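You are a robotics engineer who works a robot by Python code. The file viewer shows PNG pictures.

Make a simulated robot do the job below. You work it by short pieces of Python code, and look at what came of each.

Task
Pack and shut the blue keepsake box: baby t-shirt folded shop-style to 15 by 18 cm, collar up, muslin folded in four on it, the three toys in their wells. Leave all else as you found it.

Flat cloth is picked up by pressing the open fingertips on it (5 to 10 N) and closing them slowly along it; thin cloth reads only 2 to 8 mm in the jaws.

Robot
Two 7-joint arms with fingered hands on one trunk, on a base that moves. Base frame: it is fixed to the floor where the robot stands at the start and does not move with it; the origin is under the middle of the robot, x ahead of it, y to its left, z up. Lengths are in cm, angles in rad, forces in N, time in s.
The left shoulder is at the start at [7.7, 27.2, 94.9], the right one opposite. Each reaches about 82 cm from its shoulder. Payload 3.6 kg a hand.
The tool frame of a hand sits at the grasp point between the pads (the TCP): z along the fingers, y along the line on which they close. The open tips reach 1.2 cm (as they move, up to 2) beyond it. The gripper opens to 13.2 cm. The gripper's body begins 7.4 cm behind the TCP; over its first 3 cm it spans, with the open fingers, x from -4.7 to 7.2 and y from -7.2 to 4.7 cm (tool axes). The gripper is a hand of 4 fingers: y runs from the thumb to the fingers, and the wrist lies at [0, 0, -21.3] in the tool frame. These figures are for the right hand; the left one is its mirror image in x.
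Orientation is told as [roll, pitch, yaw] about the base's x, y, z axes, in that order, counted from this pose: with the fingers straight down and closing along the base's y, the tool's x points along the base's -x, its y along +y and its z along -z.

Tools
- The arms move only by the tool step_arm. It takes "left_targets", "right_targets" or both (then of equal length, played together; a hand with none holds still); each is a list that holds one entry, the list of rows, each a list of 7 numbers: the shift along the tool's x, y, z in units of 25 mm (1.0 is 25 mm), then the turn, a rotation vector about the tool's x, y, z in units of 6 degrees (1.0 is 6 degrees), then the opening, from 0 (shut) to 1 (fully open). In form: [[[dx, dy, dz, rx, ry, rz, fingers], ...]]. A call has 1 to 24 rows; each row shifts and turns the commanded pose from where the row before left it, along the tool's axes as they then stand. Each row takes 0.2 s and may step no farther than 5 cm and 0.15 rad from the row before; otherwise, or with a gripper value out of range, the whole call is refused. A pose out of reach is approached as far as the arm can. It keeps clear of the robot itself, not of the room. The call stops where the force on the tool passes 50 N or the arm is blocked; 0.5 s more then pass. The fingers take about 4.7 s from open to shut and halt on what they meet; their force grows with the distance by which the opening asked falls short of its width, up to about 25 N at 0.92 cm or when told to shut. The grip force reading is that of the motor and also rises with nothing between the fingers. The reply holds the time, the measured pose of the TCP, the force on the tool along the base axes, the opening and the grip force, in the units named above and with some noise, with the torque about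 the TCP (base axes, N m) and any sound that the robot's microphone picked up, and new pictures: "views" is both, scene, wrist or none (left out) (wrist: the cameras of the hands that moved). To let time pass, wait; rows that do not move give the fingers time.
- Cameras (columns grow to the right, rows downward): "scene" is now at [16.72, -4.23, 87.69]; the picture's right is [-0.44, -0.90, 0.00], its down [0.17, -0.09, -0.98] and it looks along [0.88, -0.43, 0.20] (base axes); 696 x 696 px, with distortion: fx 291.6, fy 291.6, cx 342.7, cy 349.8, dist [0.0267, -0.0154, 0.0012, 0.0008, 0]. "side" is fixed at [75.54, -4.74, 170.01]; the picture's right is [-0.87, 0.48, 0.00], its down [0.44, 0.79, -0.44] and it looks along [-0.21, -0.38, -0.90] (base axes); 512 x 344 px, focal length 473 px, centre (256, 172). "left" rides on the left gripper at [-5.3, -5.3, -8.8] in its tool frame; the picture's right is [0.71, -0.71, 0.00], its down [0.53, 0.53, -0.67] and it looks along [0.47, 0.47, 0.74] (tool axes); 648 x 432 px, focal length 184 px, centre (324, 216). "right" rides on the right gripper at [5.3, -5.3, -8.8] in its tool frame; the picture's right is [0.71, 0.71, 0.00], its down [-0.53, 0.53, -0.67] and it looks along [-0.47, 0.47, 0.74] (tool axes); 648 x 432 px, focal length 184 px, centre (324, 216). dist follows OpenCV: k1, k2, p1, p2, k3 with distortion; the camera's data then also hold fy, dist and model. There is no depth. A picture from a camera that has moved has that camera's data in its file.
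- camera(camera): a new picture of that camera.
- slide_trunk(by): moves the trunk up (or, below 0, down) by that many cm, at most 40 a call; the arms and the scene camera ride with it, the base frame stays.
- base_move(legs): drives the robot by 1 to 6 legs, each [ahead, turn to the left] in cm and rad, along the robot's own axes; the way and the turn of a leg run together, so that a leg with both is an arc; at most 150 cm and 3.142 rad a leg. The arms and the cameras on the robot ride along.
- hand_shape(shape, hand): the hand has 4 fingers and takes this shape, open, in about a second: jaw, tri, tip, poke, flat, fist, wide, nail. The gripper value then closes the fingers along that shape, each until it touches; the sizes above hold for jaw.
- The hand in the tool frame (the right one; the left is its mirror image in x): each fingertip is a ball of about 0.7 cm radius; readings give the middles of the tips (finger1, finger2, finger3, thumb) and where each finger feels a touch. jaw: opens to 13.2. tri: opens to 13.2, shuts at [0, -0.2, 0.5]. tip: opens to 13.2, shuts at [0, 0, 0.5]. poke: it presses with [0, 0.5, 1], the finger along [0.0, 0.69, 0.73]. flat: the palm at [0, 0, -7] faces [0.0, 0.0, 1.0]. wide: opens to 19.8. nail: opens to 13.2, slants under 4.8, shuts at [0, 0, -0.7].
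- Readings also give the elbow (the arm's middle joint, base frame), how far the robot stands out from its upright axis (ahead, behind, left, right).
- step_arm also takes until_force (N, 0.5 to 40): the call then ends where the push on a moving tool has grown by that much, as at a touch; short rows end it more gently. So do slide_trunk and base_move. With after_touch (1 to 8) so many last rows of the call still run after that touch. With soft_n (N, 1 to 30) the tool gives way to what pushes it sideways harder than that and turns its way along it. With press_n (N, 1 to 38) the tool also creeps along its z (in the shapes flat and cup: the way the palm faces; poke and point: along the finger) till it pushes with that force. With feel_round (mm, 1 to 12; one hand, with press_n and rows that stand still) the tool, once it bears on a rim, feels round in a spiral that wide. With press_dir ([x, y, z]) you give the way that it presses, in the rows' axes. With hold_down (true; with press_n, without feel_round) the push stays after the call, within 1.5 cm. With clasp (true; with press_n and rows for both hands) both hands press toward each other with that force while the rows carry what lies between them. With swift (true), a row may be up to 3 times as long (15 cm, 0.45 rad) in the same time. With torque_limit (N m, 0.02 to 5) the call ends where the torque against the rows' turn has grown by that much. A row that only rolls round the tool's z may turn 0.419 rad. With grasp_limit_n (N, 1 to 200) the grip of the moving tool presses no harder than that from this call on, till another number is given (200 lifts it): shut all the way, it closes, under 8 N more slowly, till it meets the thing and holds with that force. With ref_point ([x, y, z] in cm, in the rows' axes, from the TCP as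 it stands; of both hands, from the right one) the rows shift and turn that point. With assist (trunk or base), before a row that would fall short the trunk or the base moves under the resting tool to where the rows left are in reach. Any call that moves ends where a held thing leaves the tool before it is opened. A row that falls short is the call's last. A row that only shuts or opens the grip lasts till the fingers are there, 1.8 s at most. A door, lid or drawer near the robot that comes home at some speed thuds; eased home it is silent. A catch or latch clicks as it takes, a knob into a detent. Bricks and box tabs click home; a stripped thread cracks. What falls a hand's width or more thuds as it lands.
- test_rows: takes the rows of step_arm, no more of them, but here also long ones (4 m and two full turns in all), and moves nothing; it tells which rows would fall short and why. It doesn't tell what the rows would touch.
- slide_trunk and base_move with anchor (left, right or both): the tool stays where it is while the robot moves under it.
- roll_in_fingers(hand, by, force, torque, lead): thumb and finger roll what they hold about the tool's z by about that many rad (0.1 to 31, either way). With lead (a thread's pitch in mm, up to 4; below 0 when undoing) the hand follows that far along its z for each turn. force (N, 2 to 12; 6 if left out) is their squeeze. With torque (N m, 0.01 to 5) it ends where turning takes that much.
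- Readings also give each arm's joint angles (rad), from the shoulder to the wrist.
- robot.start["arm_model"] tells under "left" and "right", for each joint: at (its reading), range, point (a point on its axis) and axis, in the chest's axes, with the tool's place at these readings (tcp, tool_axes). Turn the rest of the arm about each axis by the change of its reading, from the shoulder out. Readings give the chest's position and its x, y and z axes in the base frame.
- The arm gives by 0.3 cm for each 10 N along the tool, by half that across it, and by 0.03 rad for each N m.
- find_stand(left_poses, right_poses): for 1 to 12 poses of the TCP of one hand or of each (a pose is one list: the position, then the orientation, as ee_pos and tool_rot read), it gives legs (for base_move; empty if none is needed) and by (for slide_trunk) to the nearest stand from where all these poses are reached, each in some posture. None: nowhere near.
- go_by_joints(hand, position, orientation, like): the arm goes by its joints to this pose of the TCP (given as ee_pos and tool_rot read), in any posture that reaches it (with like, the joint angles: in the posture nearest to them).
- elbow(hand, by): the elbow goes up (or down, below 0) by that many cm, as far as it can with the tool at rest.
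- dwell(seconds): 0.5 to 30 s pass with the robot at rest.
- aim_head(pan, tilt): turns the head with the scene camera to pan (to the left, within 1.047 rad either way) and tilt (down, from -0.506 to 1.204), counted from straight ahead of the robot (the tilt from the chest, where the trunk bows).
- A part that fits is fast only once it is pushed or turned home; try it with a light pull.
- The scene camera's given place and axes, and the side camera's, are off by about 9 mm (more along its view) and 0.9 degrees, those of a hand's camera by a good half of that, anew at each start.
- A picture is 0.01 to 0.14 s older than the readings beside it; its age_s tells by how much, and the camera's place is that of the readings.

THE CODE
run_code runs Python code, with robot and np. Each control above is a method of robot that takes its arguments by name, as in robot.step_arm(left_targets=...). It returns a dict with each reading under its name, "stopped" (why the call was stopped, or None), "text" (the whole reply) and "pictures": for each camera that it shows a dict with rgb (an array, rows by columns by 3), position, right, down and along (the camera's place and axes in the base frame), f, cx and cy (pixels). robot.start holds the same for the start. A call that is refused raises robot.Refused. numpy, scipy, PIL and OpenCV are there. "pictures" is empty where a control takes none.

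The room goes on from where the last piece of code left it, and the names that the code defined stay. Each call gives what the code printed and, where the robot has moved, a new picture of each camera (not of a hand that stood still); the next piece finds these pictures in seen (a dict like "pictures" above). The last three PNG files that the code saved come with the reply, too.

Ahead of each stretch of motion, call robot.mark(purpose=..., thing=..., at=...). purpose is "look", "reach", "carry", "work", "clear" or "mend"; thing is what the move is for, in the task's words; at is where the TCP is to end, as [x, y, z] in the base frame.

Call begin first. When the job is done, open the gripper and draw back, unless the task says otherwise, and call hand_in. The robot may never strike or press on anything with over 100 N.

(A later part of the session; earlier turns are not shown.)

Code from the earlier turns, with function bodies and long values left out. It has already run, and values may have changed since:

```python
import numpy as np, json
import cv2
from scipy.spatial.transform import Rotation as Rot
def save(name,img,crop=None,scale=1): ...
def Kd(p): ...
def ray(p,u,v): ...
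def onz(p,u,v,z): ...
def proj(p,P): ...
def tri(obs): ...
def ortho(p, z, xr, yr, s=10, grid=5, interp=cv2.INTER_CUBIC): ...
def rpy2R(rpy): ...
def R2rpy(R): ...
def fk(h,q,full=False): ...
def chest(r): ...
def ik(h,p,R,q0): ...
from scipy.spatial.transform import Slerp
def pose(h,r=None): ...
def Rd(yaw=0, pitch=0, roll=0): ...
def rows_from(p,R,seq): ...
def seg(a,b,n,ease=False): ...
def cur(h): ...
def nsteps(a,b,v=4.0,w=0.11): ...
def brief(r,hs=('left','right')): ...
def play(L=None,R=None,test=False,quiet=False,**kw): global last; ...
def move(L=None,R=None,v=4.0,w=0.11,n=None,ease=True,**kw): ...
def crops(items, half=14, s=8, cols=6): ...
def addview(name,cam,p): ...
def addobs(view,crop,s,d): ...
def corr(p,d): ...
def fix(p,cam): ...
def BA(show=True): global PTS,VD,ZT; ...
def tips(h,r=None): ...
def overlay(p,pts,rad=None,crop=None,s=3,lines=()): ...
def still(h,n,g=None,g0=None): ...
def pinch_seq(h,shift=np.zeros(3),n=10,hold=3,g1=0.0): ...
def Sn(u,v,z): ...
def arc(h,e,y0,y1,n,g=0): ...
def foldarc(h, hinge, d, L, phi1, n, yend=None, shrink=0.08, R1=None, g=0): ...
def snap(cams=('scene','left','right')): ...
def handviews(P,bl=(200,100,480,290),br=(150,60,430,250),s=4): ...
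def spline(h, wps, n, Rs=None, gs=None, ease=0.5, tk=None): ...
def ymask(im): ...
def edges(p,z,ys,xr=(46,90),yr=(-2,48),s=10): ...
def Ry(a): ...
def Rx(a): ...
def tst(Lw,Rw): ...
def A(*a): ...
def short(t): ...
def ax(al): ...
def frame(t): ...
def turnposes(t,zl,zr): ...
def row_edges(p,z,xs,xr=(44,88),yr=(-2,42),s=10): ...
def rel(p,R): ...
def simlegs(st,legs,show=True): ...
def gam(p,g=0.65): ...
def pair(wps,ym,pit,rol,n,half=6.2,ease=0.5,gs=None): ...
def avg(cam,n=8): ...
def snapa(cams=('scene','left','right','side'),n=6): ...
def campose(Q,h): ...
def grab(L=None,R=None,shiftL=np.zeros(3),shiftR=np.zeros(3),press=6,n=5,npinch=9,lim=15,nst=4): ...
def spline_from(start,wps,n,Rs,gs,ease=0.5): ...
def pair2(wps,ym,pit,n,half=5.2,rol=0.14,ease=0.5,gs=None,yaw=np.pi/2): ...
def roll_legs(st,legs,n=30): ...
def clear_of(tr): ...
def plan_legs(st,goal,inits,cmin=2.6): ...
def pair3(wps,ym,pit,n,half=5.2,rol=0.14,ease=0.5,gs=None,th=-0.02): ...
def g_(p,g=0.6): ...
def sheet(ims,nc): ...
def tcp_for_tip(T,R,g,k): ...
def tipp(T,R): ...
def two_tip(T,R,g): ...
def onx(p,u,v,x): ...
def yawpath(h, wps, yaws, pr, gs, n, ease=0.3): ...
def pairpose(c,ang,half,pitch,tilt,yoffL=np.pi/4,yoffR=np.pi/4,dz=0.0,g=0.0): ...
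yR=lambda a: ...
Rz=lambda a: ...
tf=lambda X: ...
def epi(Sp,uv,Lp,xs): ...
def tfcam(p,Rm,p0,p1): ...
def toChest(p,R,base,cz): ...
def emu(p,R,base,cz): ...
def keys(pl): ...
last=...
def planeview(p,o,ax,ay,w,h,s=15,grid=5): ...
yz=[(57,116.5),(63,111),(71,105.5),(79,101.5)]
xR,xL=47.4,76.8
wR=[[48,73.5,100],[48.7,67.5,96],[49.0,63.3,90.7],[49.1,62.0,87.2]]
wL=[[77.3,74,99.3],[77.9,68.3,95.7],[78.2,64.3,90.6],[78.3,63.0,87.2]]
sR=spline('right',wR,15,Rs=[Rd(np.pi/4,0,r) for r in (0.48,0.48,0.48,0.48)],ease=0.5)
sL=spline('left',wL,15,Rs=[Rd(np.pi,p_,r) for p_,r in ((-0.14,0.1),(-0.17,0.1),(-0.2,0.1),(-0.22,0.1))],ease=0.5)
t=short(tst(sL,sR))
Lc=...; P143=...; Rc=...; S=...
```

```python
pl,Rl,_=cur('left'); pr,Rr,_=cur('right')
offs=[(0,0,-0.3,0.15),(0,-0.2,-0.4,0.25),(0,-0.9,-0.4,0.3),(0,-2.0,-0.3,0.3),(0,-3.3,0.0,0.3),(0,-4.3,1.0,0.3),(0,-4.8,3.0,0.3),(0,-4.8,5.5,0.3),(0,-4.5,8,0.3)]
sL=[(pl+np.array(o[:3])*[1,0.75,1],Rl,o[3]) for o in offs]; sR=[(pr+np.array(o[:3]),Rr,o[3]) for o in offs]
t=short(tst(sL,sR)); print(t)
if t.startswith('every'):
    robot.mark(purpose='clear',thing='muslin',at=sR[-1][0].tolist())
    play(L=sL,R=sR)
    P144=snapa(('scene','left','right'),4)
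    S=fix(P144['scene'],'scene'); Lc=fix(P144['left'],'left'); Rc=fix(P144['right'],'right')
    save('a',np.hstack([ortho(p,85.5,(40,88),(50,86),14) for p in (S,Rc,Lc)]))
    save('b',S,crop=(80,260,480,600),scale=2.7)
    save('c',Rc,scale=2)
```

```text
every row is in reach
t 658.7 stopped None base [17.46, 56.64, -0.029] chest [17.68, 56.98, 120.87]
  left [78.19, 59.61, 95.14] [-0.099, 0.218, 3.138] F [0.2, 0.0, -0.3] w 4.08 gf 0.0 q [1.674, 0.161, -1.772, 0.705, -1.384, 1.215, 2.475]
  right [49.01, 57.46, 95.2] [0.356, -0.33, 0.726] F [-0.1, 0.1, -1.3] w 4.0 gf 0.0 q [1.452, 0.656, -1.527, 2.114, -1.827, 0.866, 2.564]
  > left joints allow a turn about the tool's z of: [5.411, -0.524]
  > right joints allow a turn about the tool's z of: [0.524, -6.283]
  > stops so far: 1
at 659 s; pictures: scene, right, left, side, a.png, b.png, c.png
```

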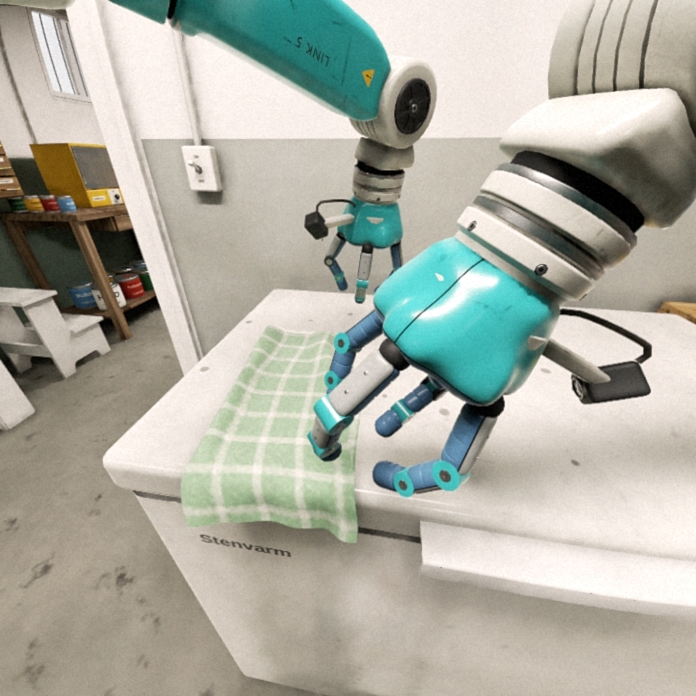

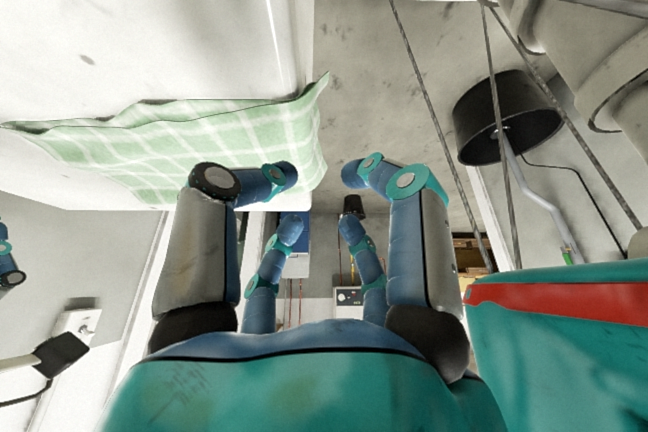

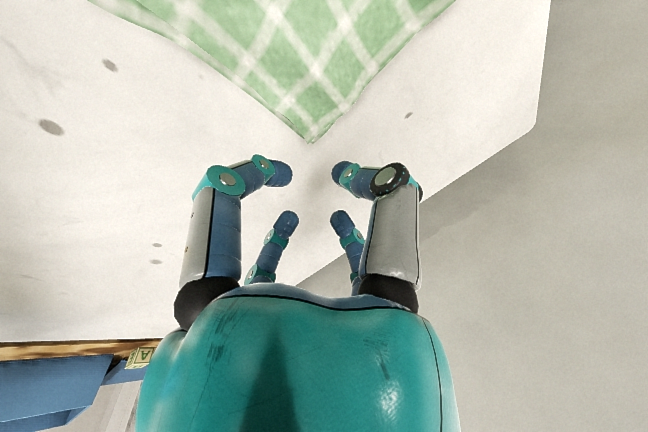

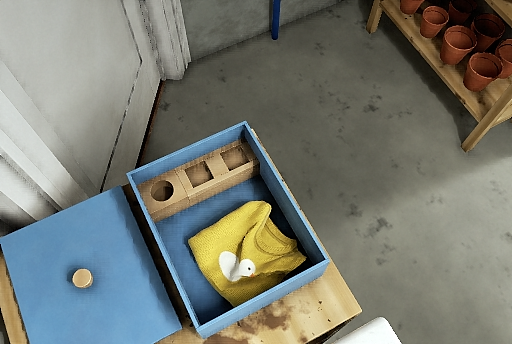

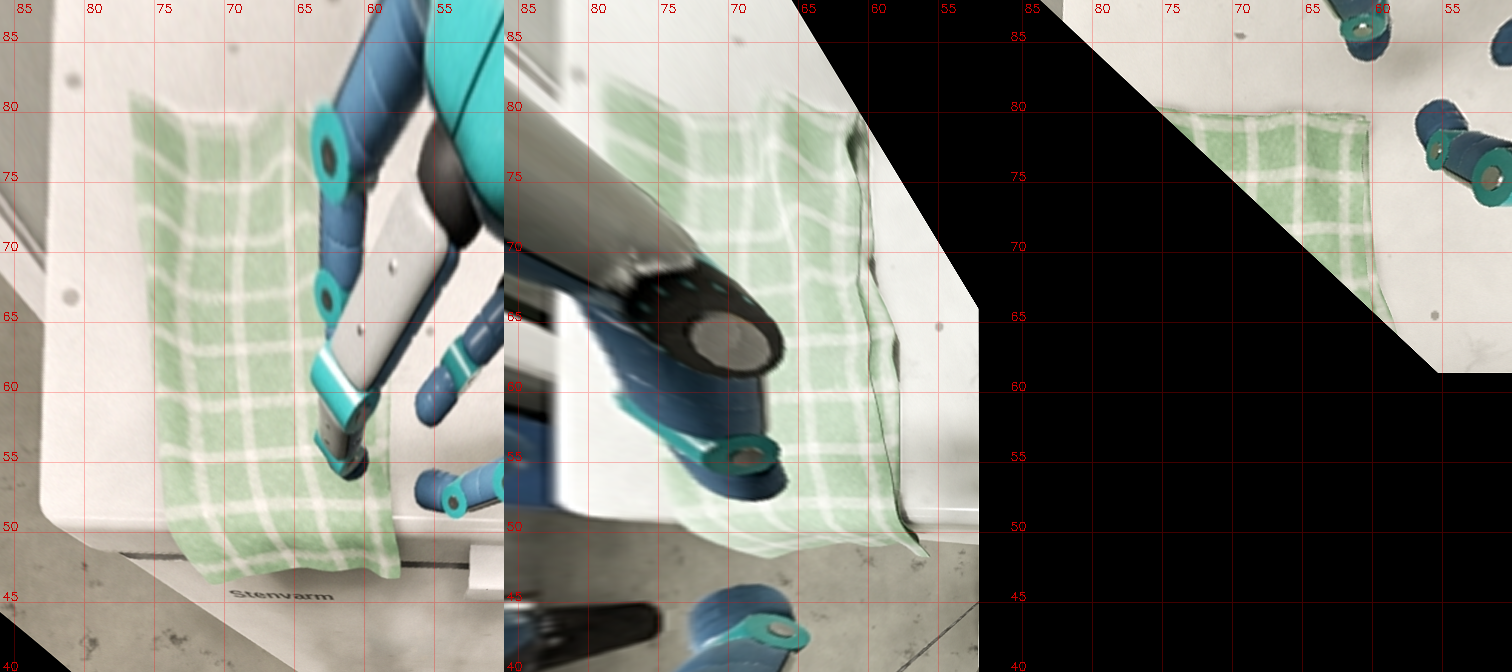

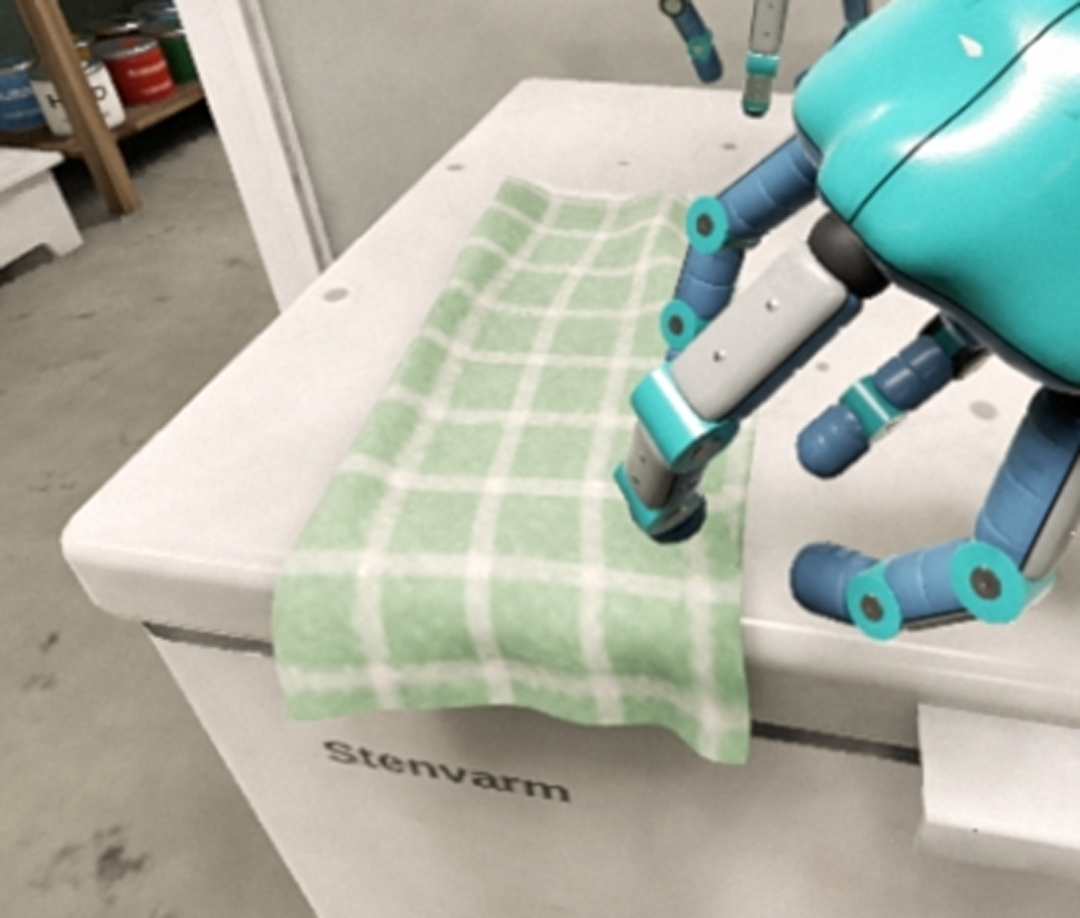

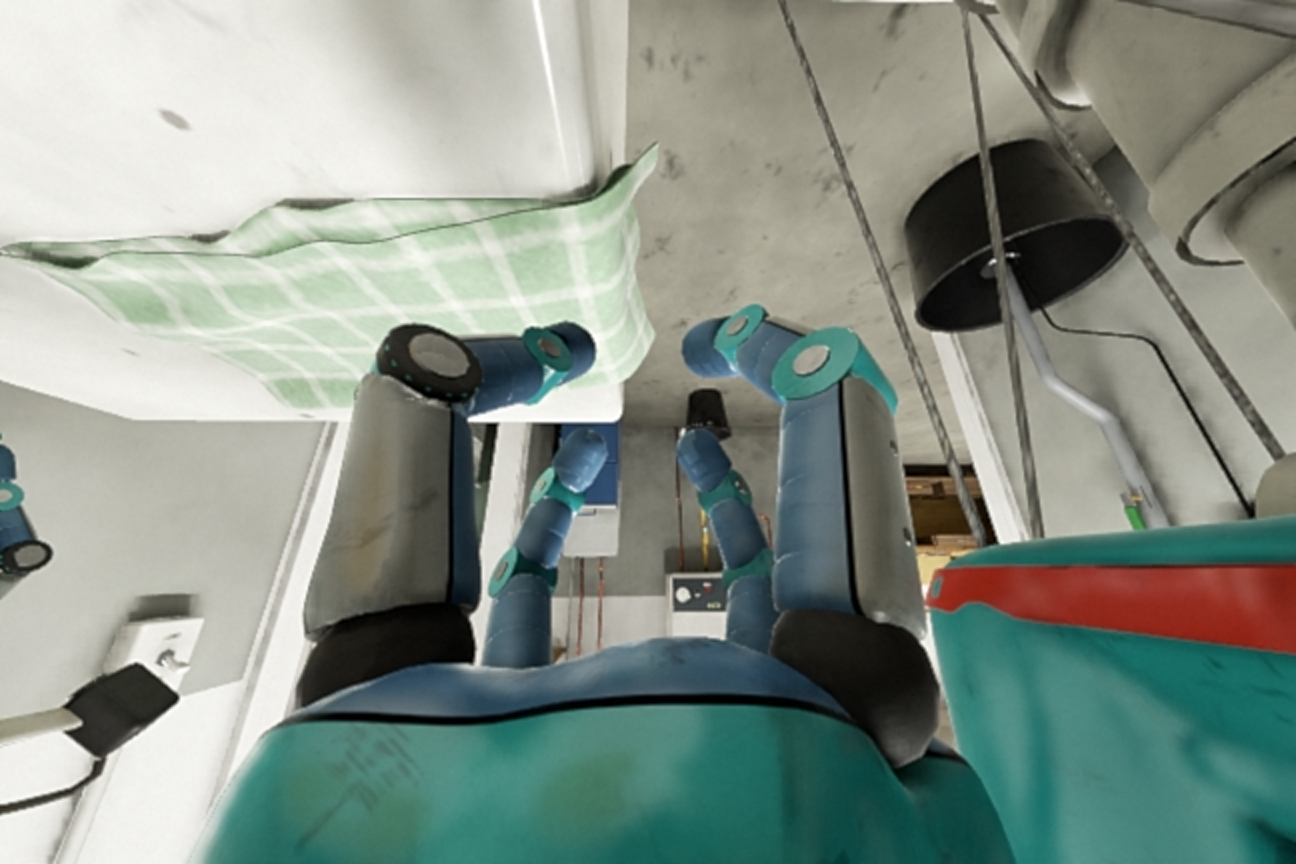

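```python
P145=snapa(('scene','left','right'),6)
S=fix(P145['scene'],'scene'); Lc=fix(P145['left'],'left'); Rc=fix(P145['right'],'right')
save('b',gam(Rc,1.3),crop=(260,55,350,200),scale=7)
save('a',gam(S,1.3),crop=(165,460,385,560),scale=5.5)
print('C',tri([(S,356,543),(Rc,329,71.5)]))
for x in (46,47,48,49): print(x,onx(S,188,527,x).round(1),proj(Rc,onx(S,188,527,x)).round(0), onx(S,268,521,x).round(1),proj(Rc,onx(S,268,521,x)).round(0))
```

```text
C (array([48.13, 57.48, 82.53]), [0.01, 0.01])
46 [46.  70.6 86. ] [[341. 184.]] [46.  63.8 88.4] [[348. 171.]]
47 [47.  71.8 83.8] [[334. 176.]] [47.  64.4 86.4] [[338. 159.]]
48 [48.  73.1 81.5] [[327. 168.]] [48.  65.  84.4] [[329. 149.]]
49 [49.  74.3 79.3] [[322. 162.]] [49.  65.6 82.4] [[321. 140.]]
at 659 s; pictures: b.png, a.png
```

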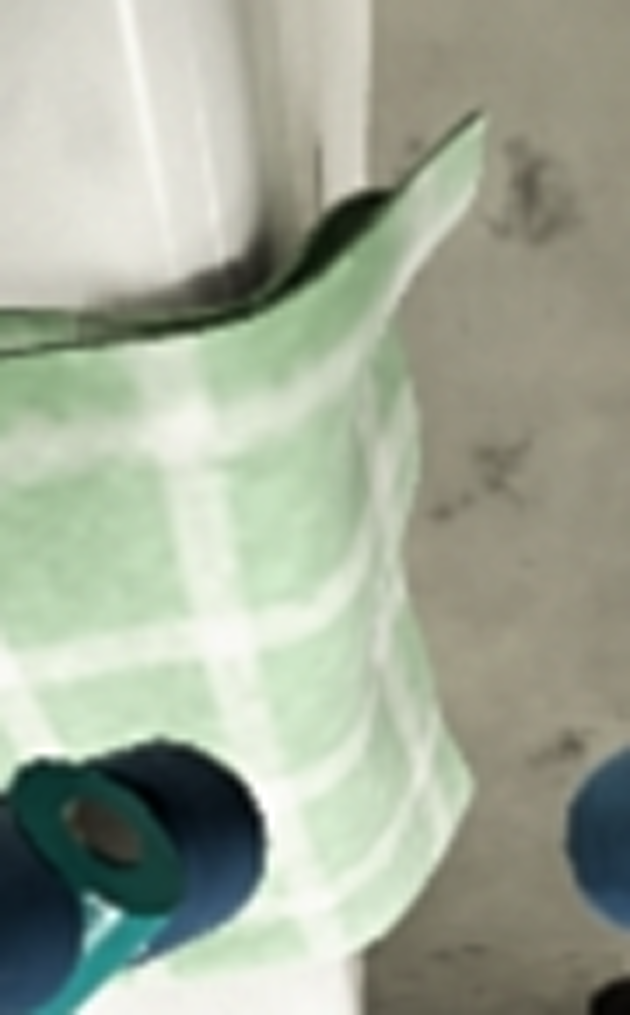

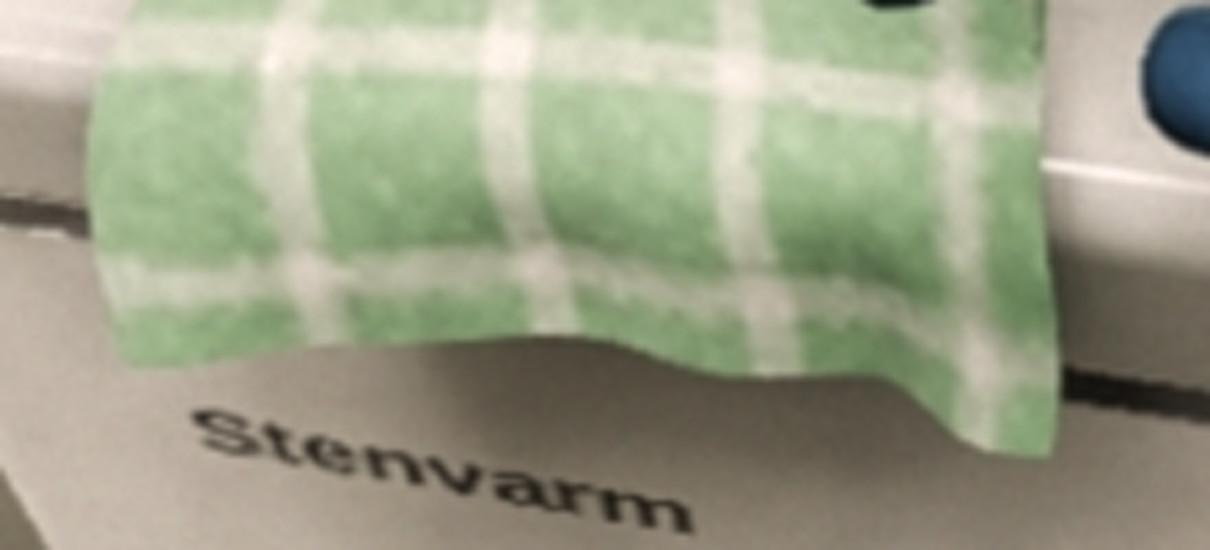

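```python
S3=fix(P143['scene'],'scene'); R3=fix(P143['right'],'right')
save('b',gam(R3,0.9),crop=(260,110,350,200),scale=9)
def ony(p,u,v,y):
    o,r=ray(p,u,v); return o+r*(y-o[1])/r[1]
for y in (58.5,59.3,60): print('B before',ony(R3,326,127.5,y).round(1),ony(R3,303,127,y).round(1),ony(R3,283,155,y).round(1))
for y in (57.5,58.2,59): print('B side edge now',[ony(Rc,260+u/7,55+v/7,y).round(1) for u,v in ((250,297),(310,240),(335,210),(385,192))])
print('top side edge',[ony(Rc,260+u/7,55+v/7,57.9).round(1) for u,v in ((100,340),(250,310),(340,250),(410,180))])
print(tri([(S3,327.4,532),(R3,326,127.5)]))
print(tri([(S,188,527),(Rc,327.4,167)]))
```

```text
B before [48.5 58.5 84.4] [49.7 58.5 84.4] [50.5 58.5 86.1]
B before [48.5 59.3 83.6] [49.8 59.3 83.6] [50.7 59.3 85.5]
B before [48.5 60.  82.9] [49.9 60.  82.8] [50.9 60.  84.9]
B side edge now [array([50.9, 57.5, 85.7]), array([50.2, 57.5, 84.7]), array([49.9, 57.5, 84.2]), array([49.3, 57.5, 83.9])]
B side edge now [array([51. , 58.2, 84.7]), array([50.3, 58.2, 83.7]), array([50. , 58.2, 83.2]), array([49.4, 58.2, 82.8])]
B side edge now [array([51.2, 59. , 83.7]), array([50.4, 59. , 82.6]), array([50.1, 59. , 82. ]), array([49.4, 59. , 81.6])]
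top side edge [array([52.7, 57.9, 85.9]), array([50.9, 57.9, 85.4]), array([49.9, 57.9, 84.3]), array([49. , 57.9, 83.1])]
(array([48.5 , 60.02, 82.88]), [0.03, 0.03])
(array([48.03, 73.14, 81.31]), [0.07, 0.07])
at 659 s; pictures: b.png
```

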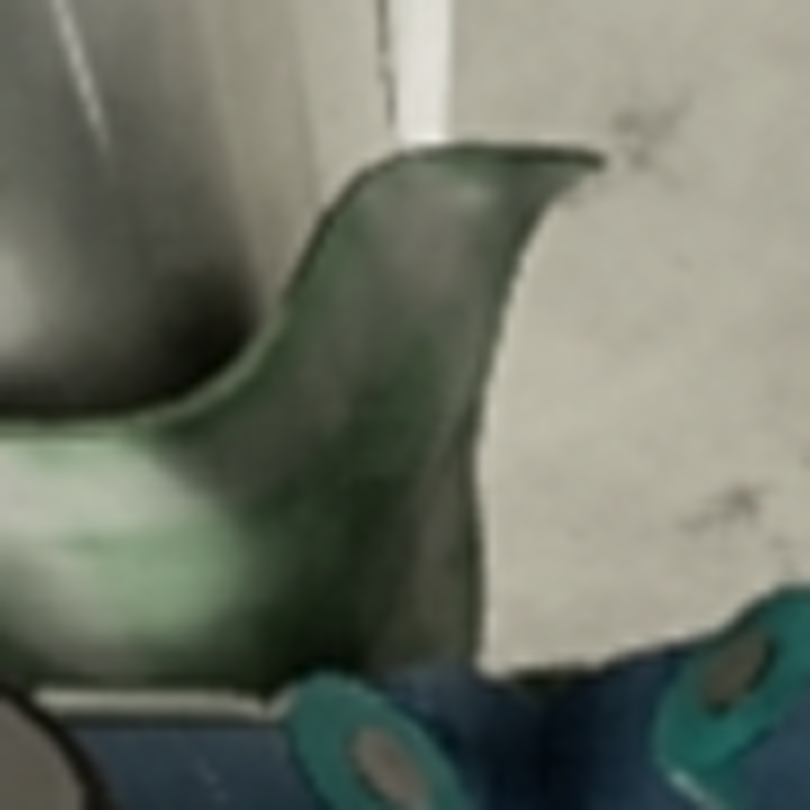

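```python
b0=np.array(last['robot x, y, heading']); cz0=last['chest position'][2]
def GR(toe,pit=-np.pi/2): return Rz(toe)@Rd(np.pi/4,pit,0)
def GL(toe,pit=-np.pi/2,yaw=3*np.pi/4): return Rz(-toe)@Rd(yaw,pit,0)
for base,cz in [((3,57,-0.03),121),((-2,57,-0.03),121),((-2,57,-0.03),113)]:
    kL=[((52,74,100),Rd(0.85*np.pi,-0.6,-0.3)),((43,77,88),GL(0.6,-1.2)),((44,75,83.2),GL(0.55)),((49.5,71.3,84.8),GL(0.55))]
    kR=[((42,58,93),Rd(np.pi/4,-0.5,0.3)),((42,61,88),GR(0.1,-1.1)),((44,62.5,83.5),GR(0.05)),((49.6,61,85),GR(0.05))]
    print(base,cz,short(tst([emu(p,R,base,cz) for p,R in kL],[emu(p,R,base,cz) for p,R in kR]))[:600])
```

```text
(3, 57, -0.03) 121 right hand would fall short: row 2, 3, 4 (row 2: joint 5, 7 at its end (1 is at the shoulder); short by 0.9 cm and 0.105 rad; another posture of the arm reaches the last pose)
(-2, 57, -0.03) 121 right hand would fall short: row 2, 3, 4 (row 2: joint 5, 7 at its end (1 is at the shoulder); short by 0.5 cm and 0.052 rad; another posture of the arm reaches the last pose)
(-2, 57, -0.03) 113 right hand would fall short: row 3, 4 (row 3: joint 5, 7 at its end (1 is at the shoulder); short by 4.0 cm and 0.367 rad; another posture of the arm reaches the last pose)
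at 659 s; pictures: scene, side
```

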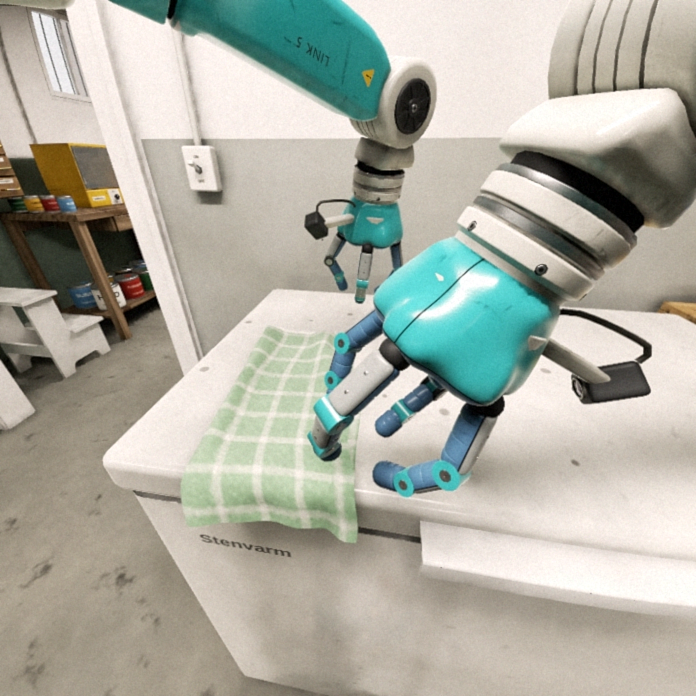

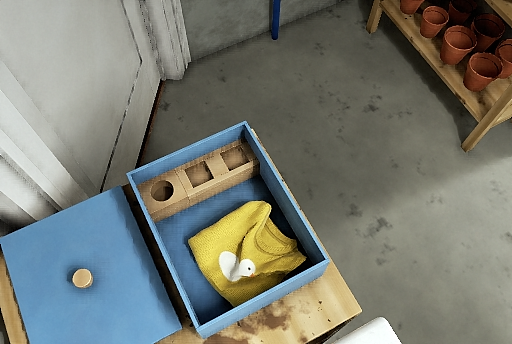

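```python
for base,cz in [((3,57,-0.03),121),((-2,57,-0.03),121)]:
  for toe in (0.05,0.25):
    kL=[((52,74,100),Rd(0.85*np.pi,-0.6,-0.3)),((43,77,88),GL(0.6,-1.2)),((44,76,83.2),GL(0.55)),((44,75,83.2),GL(0.55)),((49.5,71.3,84.8),GL(0.55))]
    kR=[((42,55,93),Rz(0.5)@Rd(np.pi/4-0.5,-0.3,0.8)),((42,58,86),GR(0.9,-1.55)),((43,60,84),GR(0.5,-1.6)),((44,62.5,83.5),GR(toe)),((49.6,61,85),GR(toe))]
    print(base,cz,toe,short(tst([emu(p,R,base,cz) for p,R in kL],[emu(p,R,base,cz) for p,R in kR]))[:600])
pc,Rc_=toChest((49.6,61,85),GR(0.05),(2,57,-0.03),121)
for q0 in ([0.3,0.6,-0.8,1.6,0.6,1.0,-0.6],[0.3,0.6,-0.8,1.6,2,1.0,-2],[0.8,0.6,-1.4,1.6,-2.8,1.0,3],[0.8,0.6,-1.4,1.6,0.3,-1.0,0],[0.5,0.3,-0.8,1.6,-0.6,-1.0,0.6]):
    q,e=ik('right',pc,Rc_,np.array(q0)); print(q.round(2),round(e,2), fk('right',q,True)[2][3].round(0))
```

```text
(3, 57, -0.03) 121 0.05 right hand would fall short: row 4 (row 4: the arm would meet the robot's body; short by 2.1 cm and 0.332 rad; another posture of the arm reaches the last pose)
(3, 57, -0.03) 121 0.25 right hand would fall short: row 4 (row 4: the arm would meet the robot's body; short by 2.3 cm and 0.209 rad; another posture of the arm reaches the last pose)
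(-2, 57, -0.03) 121 0.05 right hand would fall short: row 4 (row 4: the arm would meet the robot's body; short by 2.1 cm and 0.332 rad; another posture of the arm reaches the last pose)
(-2, 57, -0.03) 121 0.25 right hand would fall short: row 4 (row 4: the arm would meet the robot's body; short by 1.4 cm and 0.122 rad; another posture of the arm reaches the last pose)
[ 0.45 -0.08 -1.2   1.13 -1.27 -1.16 -0.56] 0.0 [ 16. -22. -27.]
[-0.03 -0.38 -0.39  1.14  0.32  0.48 -2.98] 5.68 [  4. -16. -28.]
[ 1.31 -0.38 -2.24  0.89 -2.84  1.56  2.98] 8.8 [ 25. -10. -12.]
[ 0.99 -0.08 -1.92  1.14 -0.47 -1.61 -0.18] 0.0 [ 27. -19. -18.]
[ 0.63 -0.04 -1.44  1.14 -1.02 -1.34 -0.47] 0.0 [ 20. -22. -25.]
at 659 s; pictures: scene, side
```

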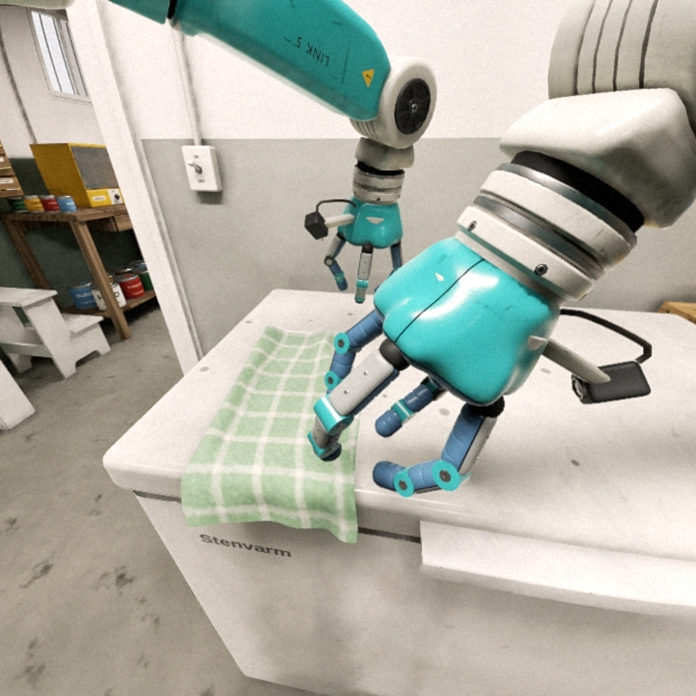

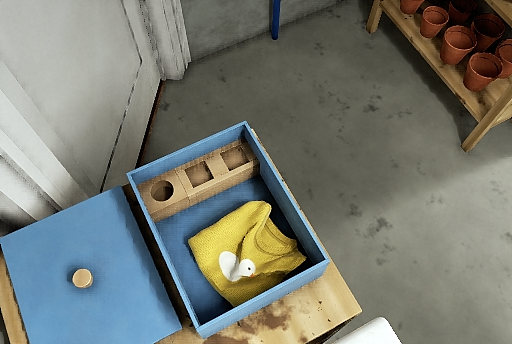

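```python
def interp_keys(keys,m):
    out=[]
    for a,b in zip(keys[:-1],keys[1:]):
        sl=Slerp([0,1],Rot.from_matrix([a[1],b[1]]))
        for k in range(1,m+1): out.append((np.array(a[0])+(np.array(b[0])-np.array(a[0]))*k/m,sl(k/m).as_matrix()))
    return [keys[0]]+out
for base,cz in [((0,57,-0.03),121),((0,64,-0.03),121),((0,64,-0.03),114)]:
  for toe in (0.05,):
    kL=[((52,74,100),Rd(0.85*np.pi,-0.6,-0.3)),((43,79,88),GL(0.6,-1.2)),((44,80,83.2),GL(0.55)),((44,78,83.2),GL(0.55)),((49.5,71.3,84.8),GL(0.55))]
    kR=[((42,55,93),Rz(0.5)@Rd(np.pi/4-0.5,-0.3,0.8)),((42,58,86),GR(0.9,-1.55)),((43,60,84),GR(0.5,-1.6)),((44,62.5,83.5),GR(toe)),((49.6,61,85),GR(toe))]
    print(base,cz,toe,short(tst([emu(p,R,base,cz) for p,R in interp_keys(kL,5)],[emu(p,R,base,cz) for p,R in interp_keys(kR,5)]))[:600])
    print('   alone',short(tst(None,[emu(p,R,base,cz) for p,R in interp_keys(kR,5)]))[:600])
```

```text
(0, 57, -0.03) 121 0.05 every row is in reach
   alone every row is in reach
(0, 64, -0.03) 121 0.05 left hand would fall short: row 4, 5, 6 (row 4: joint 5 at its end (1 is at the shoulder); short by 1.7 cm and 0.105 rad; another posture of the arm reaches the last pose)
   alone every row is in reach
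(0, 64, -0.03) 114 0.05 right hand would fall short: row 13, 14, 15, 16, 17, 18, 19, 20, 21 (row 13: the arm would meet the robot's body; short by 0.4 cm and 0.07 rad; another posture of the arm reaches the last pose)
   alone right hand would fall short: row 13, 14, 15, 16, 17, 18, 19, 20, 21 (row 13: the arm would meet the robot's body; short by 0.4 cm and 0.07 rad; another posture of the arm reaches the last pose)
at 659 s; pictures: scene, side
```

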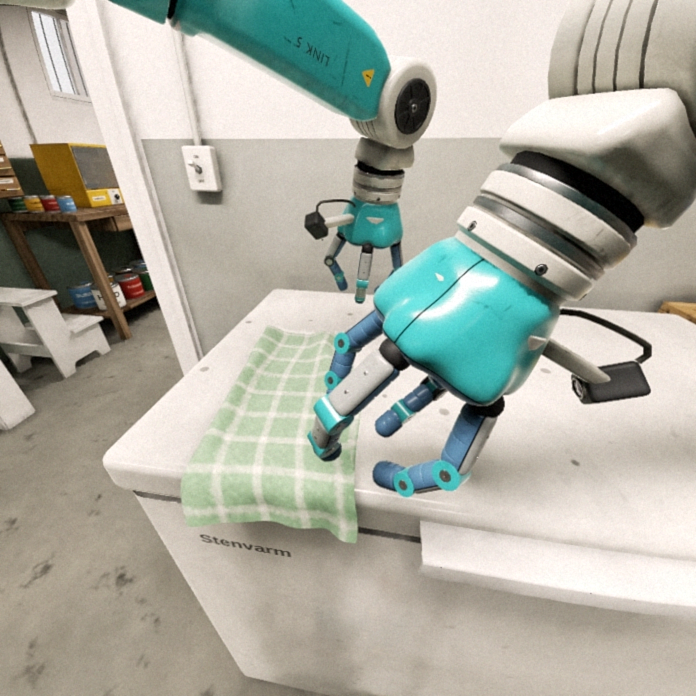

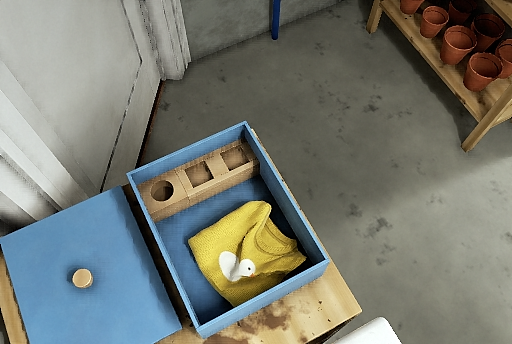

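```python
print('bucket foot',onz(Rc,500,75,0).round(0),onz(Rc,505,125,28).round(0))
bk=onz(Rc,505,125,28)
if np.hypot(bk[0],bk[1]-57)>70:
    robot.mark(purpose='reach',thing='muslin',at=[44.5,62.5,83.5])
    last=robot.base_move(legs=[[-17,0.0]]); brief(last)
    kL=[((52,72,98),Rd(0.85*np.pi,-0.55,-0.4)),((44,78,89),GL(0.7,-1.2)),((43.5,79.5,83.3),GL(0.55))]
    kR=[((36,56,91.5),Rz(0.5)@Rd(np.pi/4-0.5,-0.3,0.8)),((40,58,86),GR(0.9,-1.55)),((42.5,60.5,84),GR(0.5,-1.6)),((44.5,62.5,83.5),GR(0.08))]
    sL=spline('left',[k[0] for k in kL],24,Rs=[k[1] for k in kL],gs=[0.4,0.5,0.52],tk=[1,2,2.8],ease=0.2)
    sR=spline('right',[k[0] for k in kR],24,Rs=[k[1] for k in kR],gs=[0.35,0.4,0.42,0.42],tk=[0.6,1.3,1.75,2.2],ease=0.1)
    for h,s_ in (('left',sL),('right',sR)):
        rows=np.array(rows_from(*pose(h),s_)); print(h,(np.linalg.norm(rows[:,3:6],axis=1)*np.pi/30).round(2))
    print(short(tst(sL,sR)))
```

```text
bucket foot [-41. 110.   0.] [-38. 114.  28.]
at 659 s; pictures: none, as the robot has not moved
```

```python
robot.mark(purpose='reach',thing='muslin',at=[44.5,62.5,83.5])
last=robot.base_move(legs=[[-17,0.0]]); brief(last)
kL=[((52,72,98),Rd(0.85*np.pi,-0.55,-0.4)),((44,78,89),GL(0.7,-1.2)),((43.5,79.5,83.3),GL(0.55))]
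kR=[((36,56,91.5),Rz(0.5)@Rd(np.pi/4-0.5,-0.3,0.8)),((40,58,86),GR(0.9,-1.55)),((42.5,60.5,84),GR(0.5,-1.6)),((44.5,62.5,83.5),GR(0.08))]
sL=spline('left',[k[0] for k in kL],24,Rs=[k[1] for k in kL],gs=[0.4,0.5,0.52],tk=[1,2,2.8],ease=0.2)
sR=spline('right',[k[0] for k in kR],24,Rs=[k[1] for k in kR],gs=[0.35,0.4,0.42,0.42],tk=[0.6,1.3,1.75,2.2],ease=0.1)
for h,s_ in (('left',sL),('right',sR)):
    rows=np.array(rows_from(*pose(h),s_)); print(h,(np.linalg.norm(rows[:,3:6],axis=1)*np.pi/30).round(2))
print(short(tst(sL,sR)))
P146=snapa(('scene','left','right'),4)
S=fix(P146['scene'],'scene')
save('a',S,crop=(120,260,480,520),scale=3)
```

```text
t 660.7 stopped None base [-0.85, 56.9, -0.018] chest [-0.02, 57.41, 120.86]
  left [60.5, 60.36, 95.12] [-0.099, 0.216, -3.14] F [-0.1, -0.6, -0.3] w 4.08 gf 0.0 q [1.674, 0.157, -1.772, 0.7, -1.382, 1.218, 2.471]
  right [31.28, 58.09, 95.19] [0.356, -0.328, 0.731] F [-0.3, 0.4, -1.3] w 4.0 gf 0.0 q [1.452, 0.654, -1.525, 2.114, -1.827, 0.866, 2.564]
  > stops so far: 1
left [0.08 0.08 0.08 0.09 0.09 0.09 0.1  0.1  0.1  0.13 0.13 0.13 0.13 0.13 0.13 0.13 0.1  0.06 0.06 0.06 0.05 0.05 0.05 0.05]
right [0.05 0.06 0.06 0.06 0.06 0.06 0.06 0.22 0.22 0.22 0.22 0.23 0.23 0.22 0.08 0.09 0.08 0.08 0.08 0.08 0.08 0.08 0.08 0.08]
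every row is in reach
at 661 s; pictures: scene, right, left, side, a.png
```

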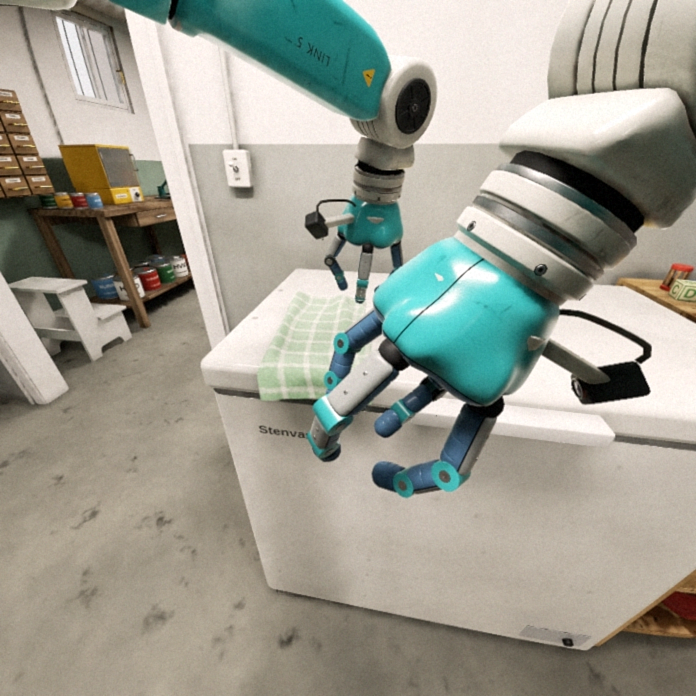

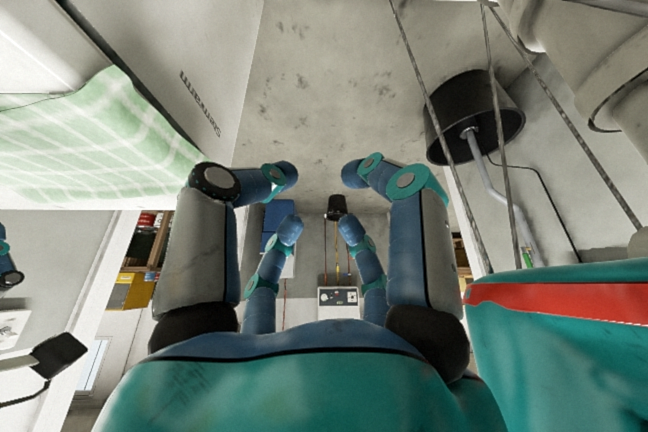

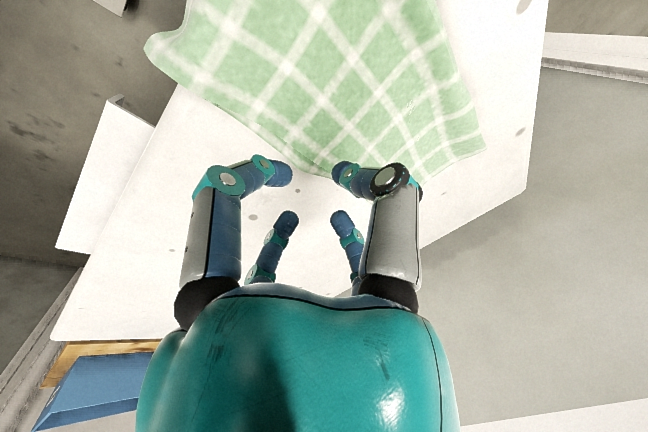

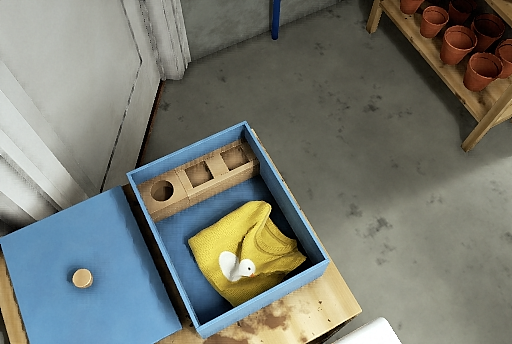

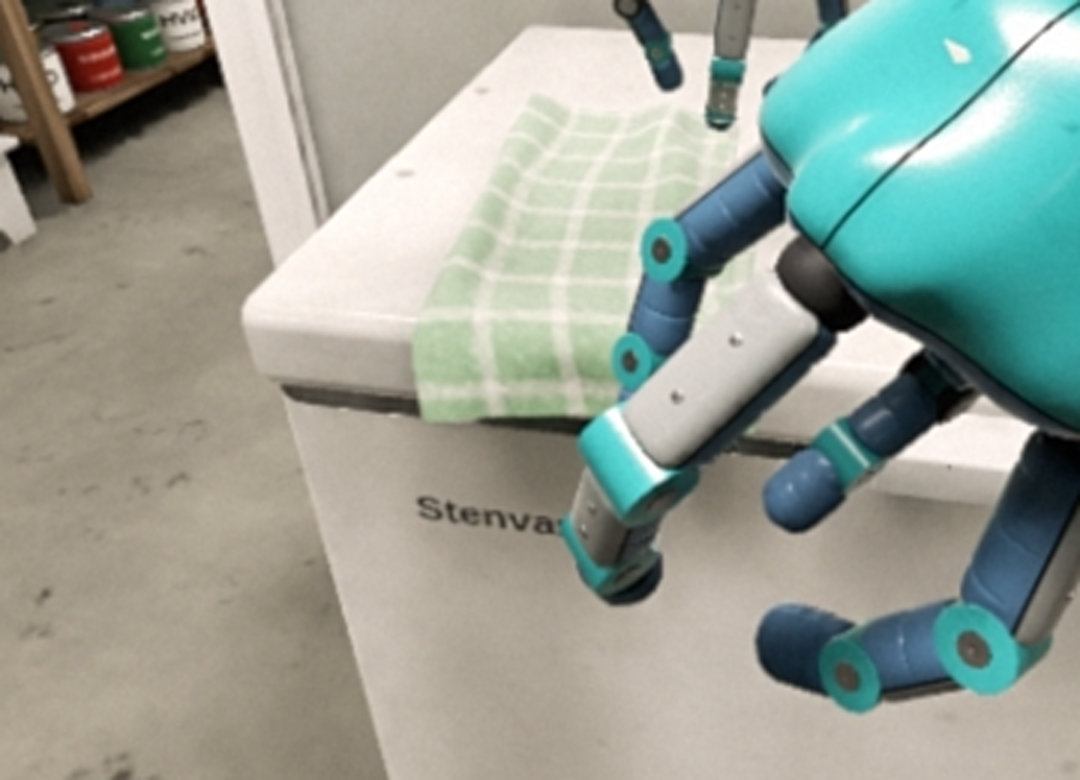

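```python
def rot_tk(h,Rs):
    R=[pose(h)[1]]+list(Rs); return np.cumsum([Rot.from_matrix(b@a.T).magnitude()+0.02 for a,b in zip(R[:-1],R[1:])])
kR=[((39.5,58,86.5),GR(0.85,-1.5)),((42.5,60.5,84),GR(0.5,-1.6)),((44.5,62.5,83.5),GR(0.08))]
sR=spline('right',[k[0] for k in kR],24,Rs=[k[1] for k in kR],gs=[0.4,0.42,0.42],tk=rot_tk('right',[k[1] for k in kR]),ease=0.2)
mx=max((np.linalg.norm(np.array(rows_from(*pose(h),s_))[:,3:6],axis=1)*np.pi/30).max() for h,s_ in (('left',sL),('right',sR))); print(mx)
t=short(tst(sL,sR)); print(t)
if t.startswith('every') and mx<0.149:
    play(L=sL,R=sR)
    P147=snapa(('scene','left','right'),6)
    S=fix(P147['scene'],'scene'); Lc=fix(P147['left'],'left'); Rc=fix(P147['right'],'right')
    save('a',S,crop=(150,300,500,520),scale=3)
    save('b',np.rot90(Rc['rgb'],-1).copy(),scale=1.6); save('c',np.rot90(Lc['rgb'],1).copy(),scale=1.6)
```

```text
0.13375497995208577
right hand would fall short: row 9, 10, 11, 12, 13, 14, 15, 16, 17, 18, 19, 20, 21, 22, 23, 24 (row 9: joint 5 at its end (1 is at the shoulder); short by 0.8 cm and 0.105 rad; another posture of the arm reaches the last pose)
at 661 s; pictures: scene, side
```

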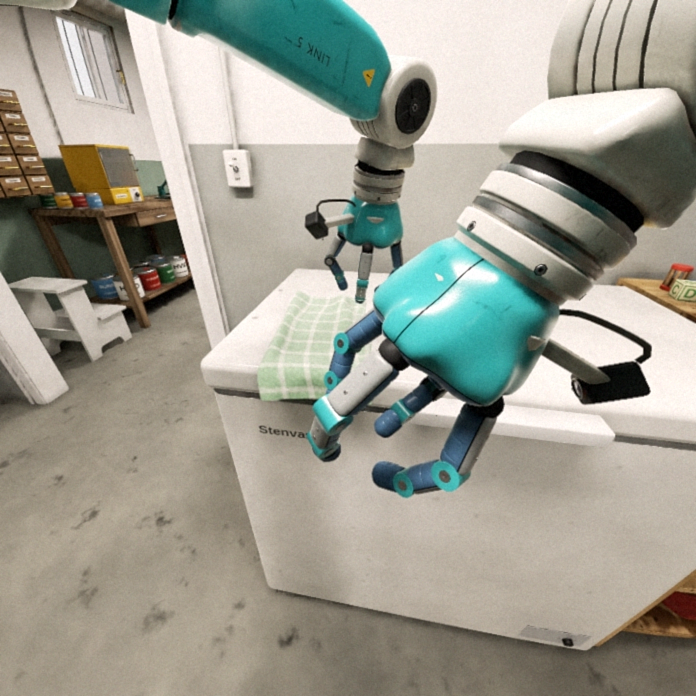

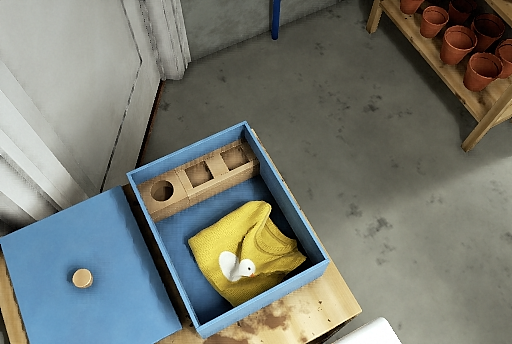

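```python
kR=[((36,56,91.5),Rz(0.5)@Rd(np.pi/4-0.5,-0.3,0.8)),((40,58,86),GR(0.9,-1.55)),((42.5,60.5,84),GR(0.5,-1.6)),((44.5,62.5,83.5),GR(0.08))]
sR=spline('right',[k[0] for k in kR],24,Rs=[k[1] for k in kR],gs=[0.35,0.4,0.42,0.42],tk=rot_tk('right',[k[1] for k in kR]),ease=0.15)
mx=max((np.linalg.norm(np.array(rows_from(*pose(h),s_))[:,3:6],axis=1)*np.pi/30).max() for h,s_ in (('left',sL),('right',sR))); print(mx)
t=short(tst(sL,sR)); print(t)
if t.startswith('every') and mx<0.149:
    play(L=sL,R=sR)
    P147=snapa(('scene','left','right'),6)
    S=fix(P147['scene'],'scene'); Lc=fix(P147['left'],'left'); Rc=fix(P147['right'],'right')
    save('a',S,crop=(150,300,500,520),scale=3)
    save('b',np.rot90(Rc['rgb'],-1).copy(),scale=1.6); save('c',np.rot90(Lc['rgb'],1).copy(),scale=1.6)
```

```text
0.13375497995208577
every row is in reach
t 668.0 stopped None base [-0.83, 56.9, -0.018] chest [-0.12, 57.38, 120.91]
  left [43.51, 79.49, 83.3] [-1.574, 0.786, 1.018] F [-0.5, 0.1, -4.3] w 6.76 gf 0.0 q [-0.106, 0.618, -0.539, 1.677, -2.786, -0.316, 0.901]
  right [44.41, 62.58, 83.54] [-1.578, -0.789, 1.657] F [2.3, 1.6, -0.6] w 5.38 gf 0.0 q [0.424, -0.079, -1.272, 1.152, -1.297, -1.208, -0.531]
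  > left joints allow a turn about the tool's z of: [3.84, -2.793]
  > right joints allow a turn about the tool's z of: [0.524, -2.793]
  > stops so far: 1
at 668 s; pictures: scene, right, left, side, a.png, b.png, c.png
```

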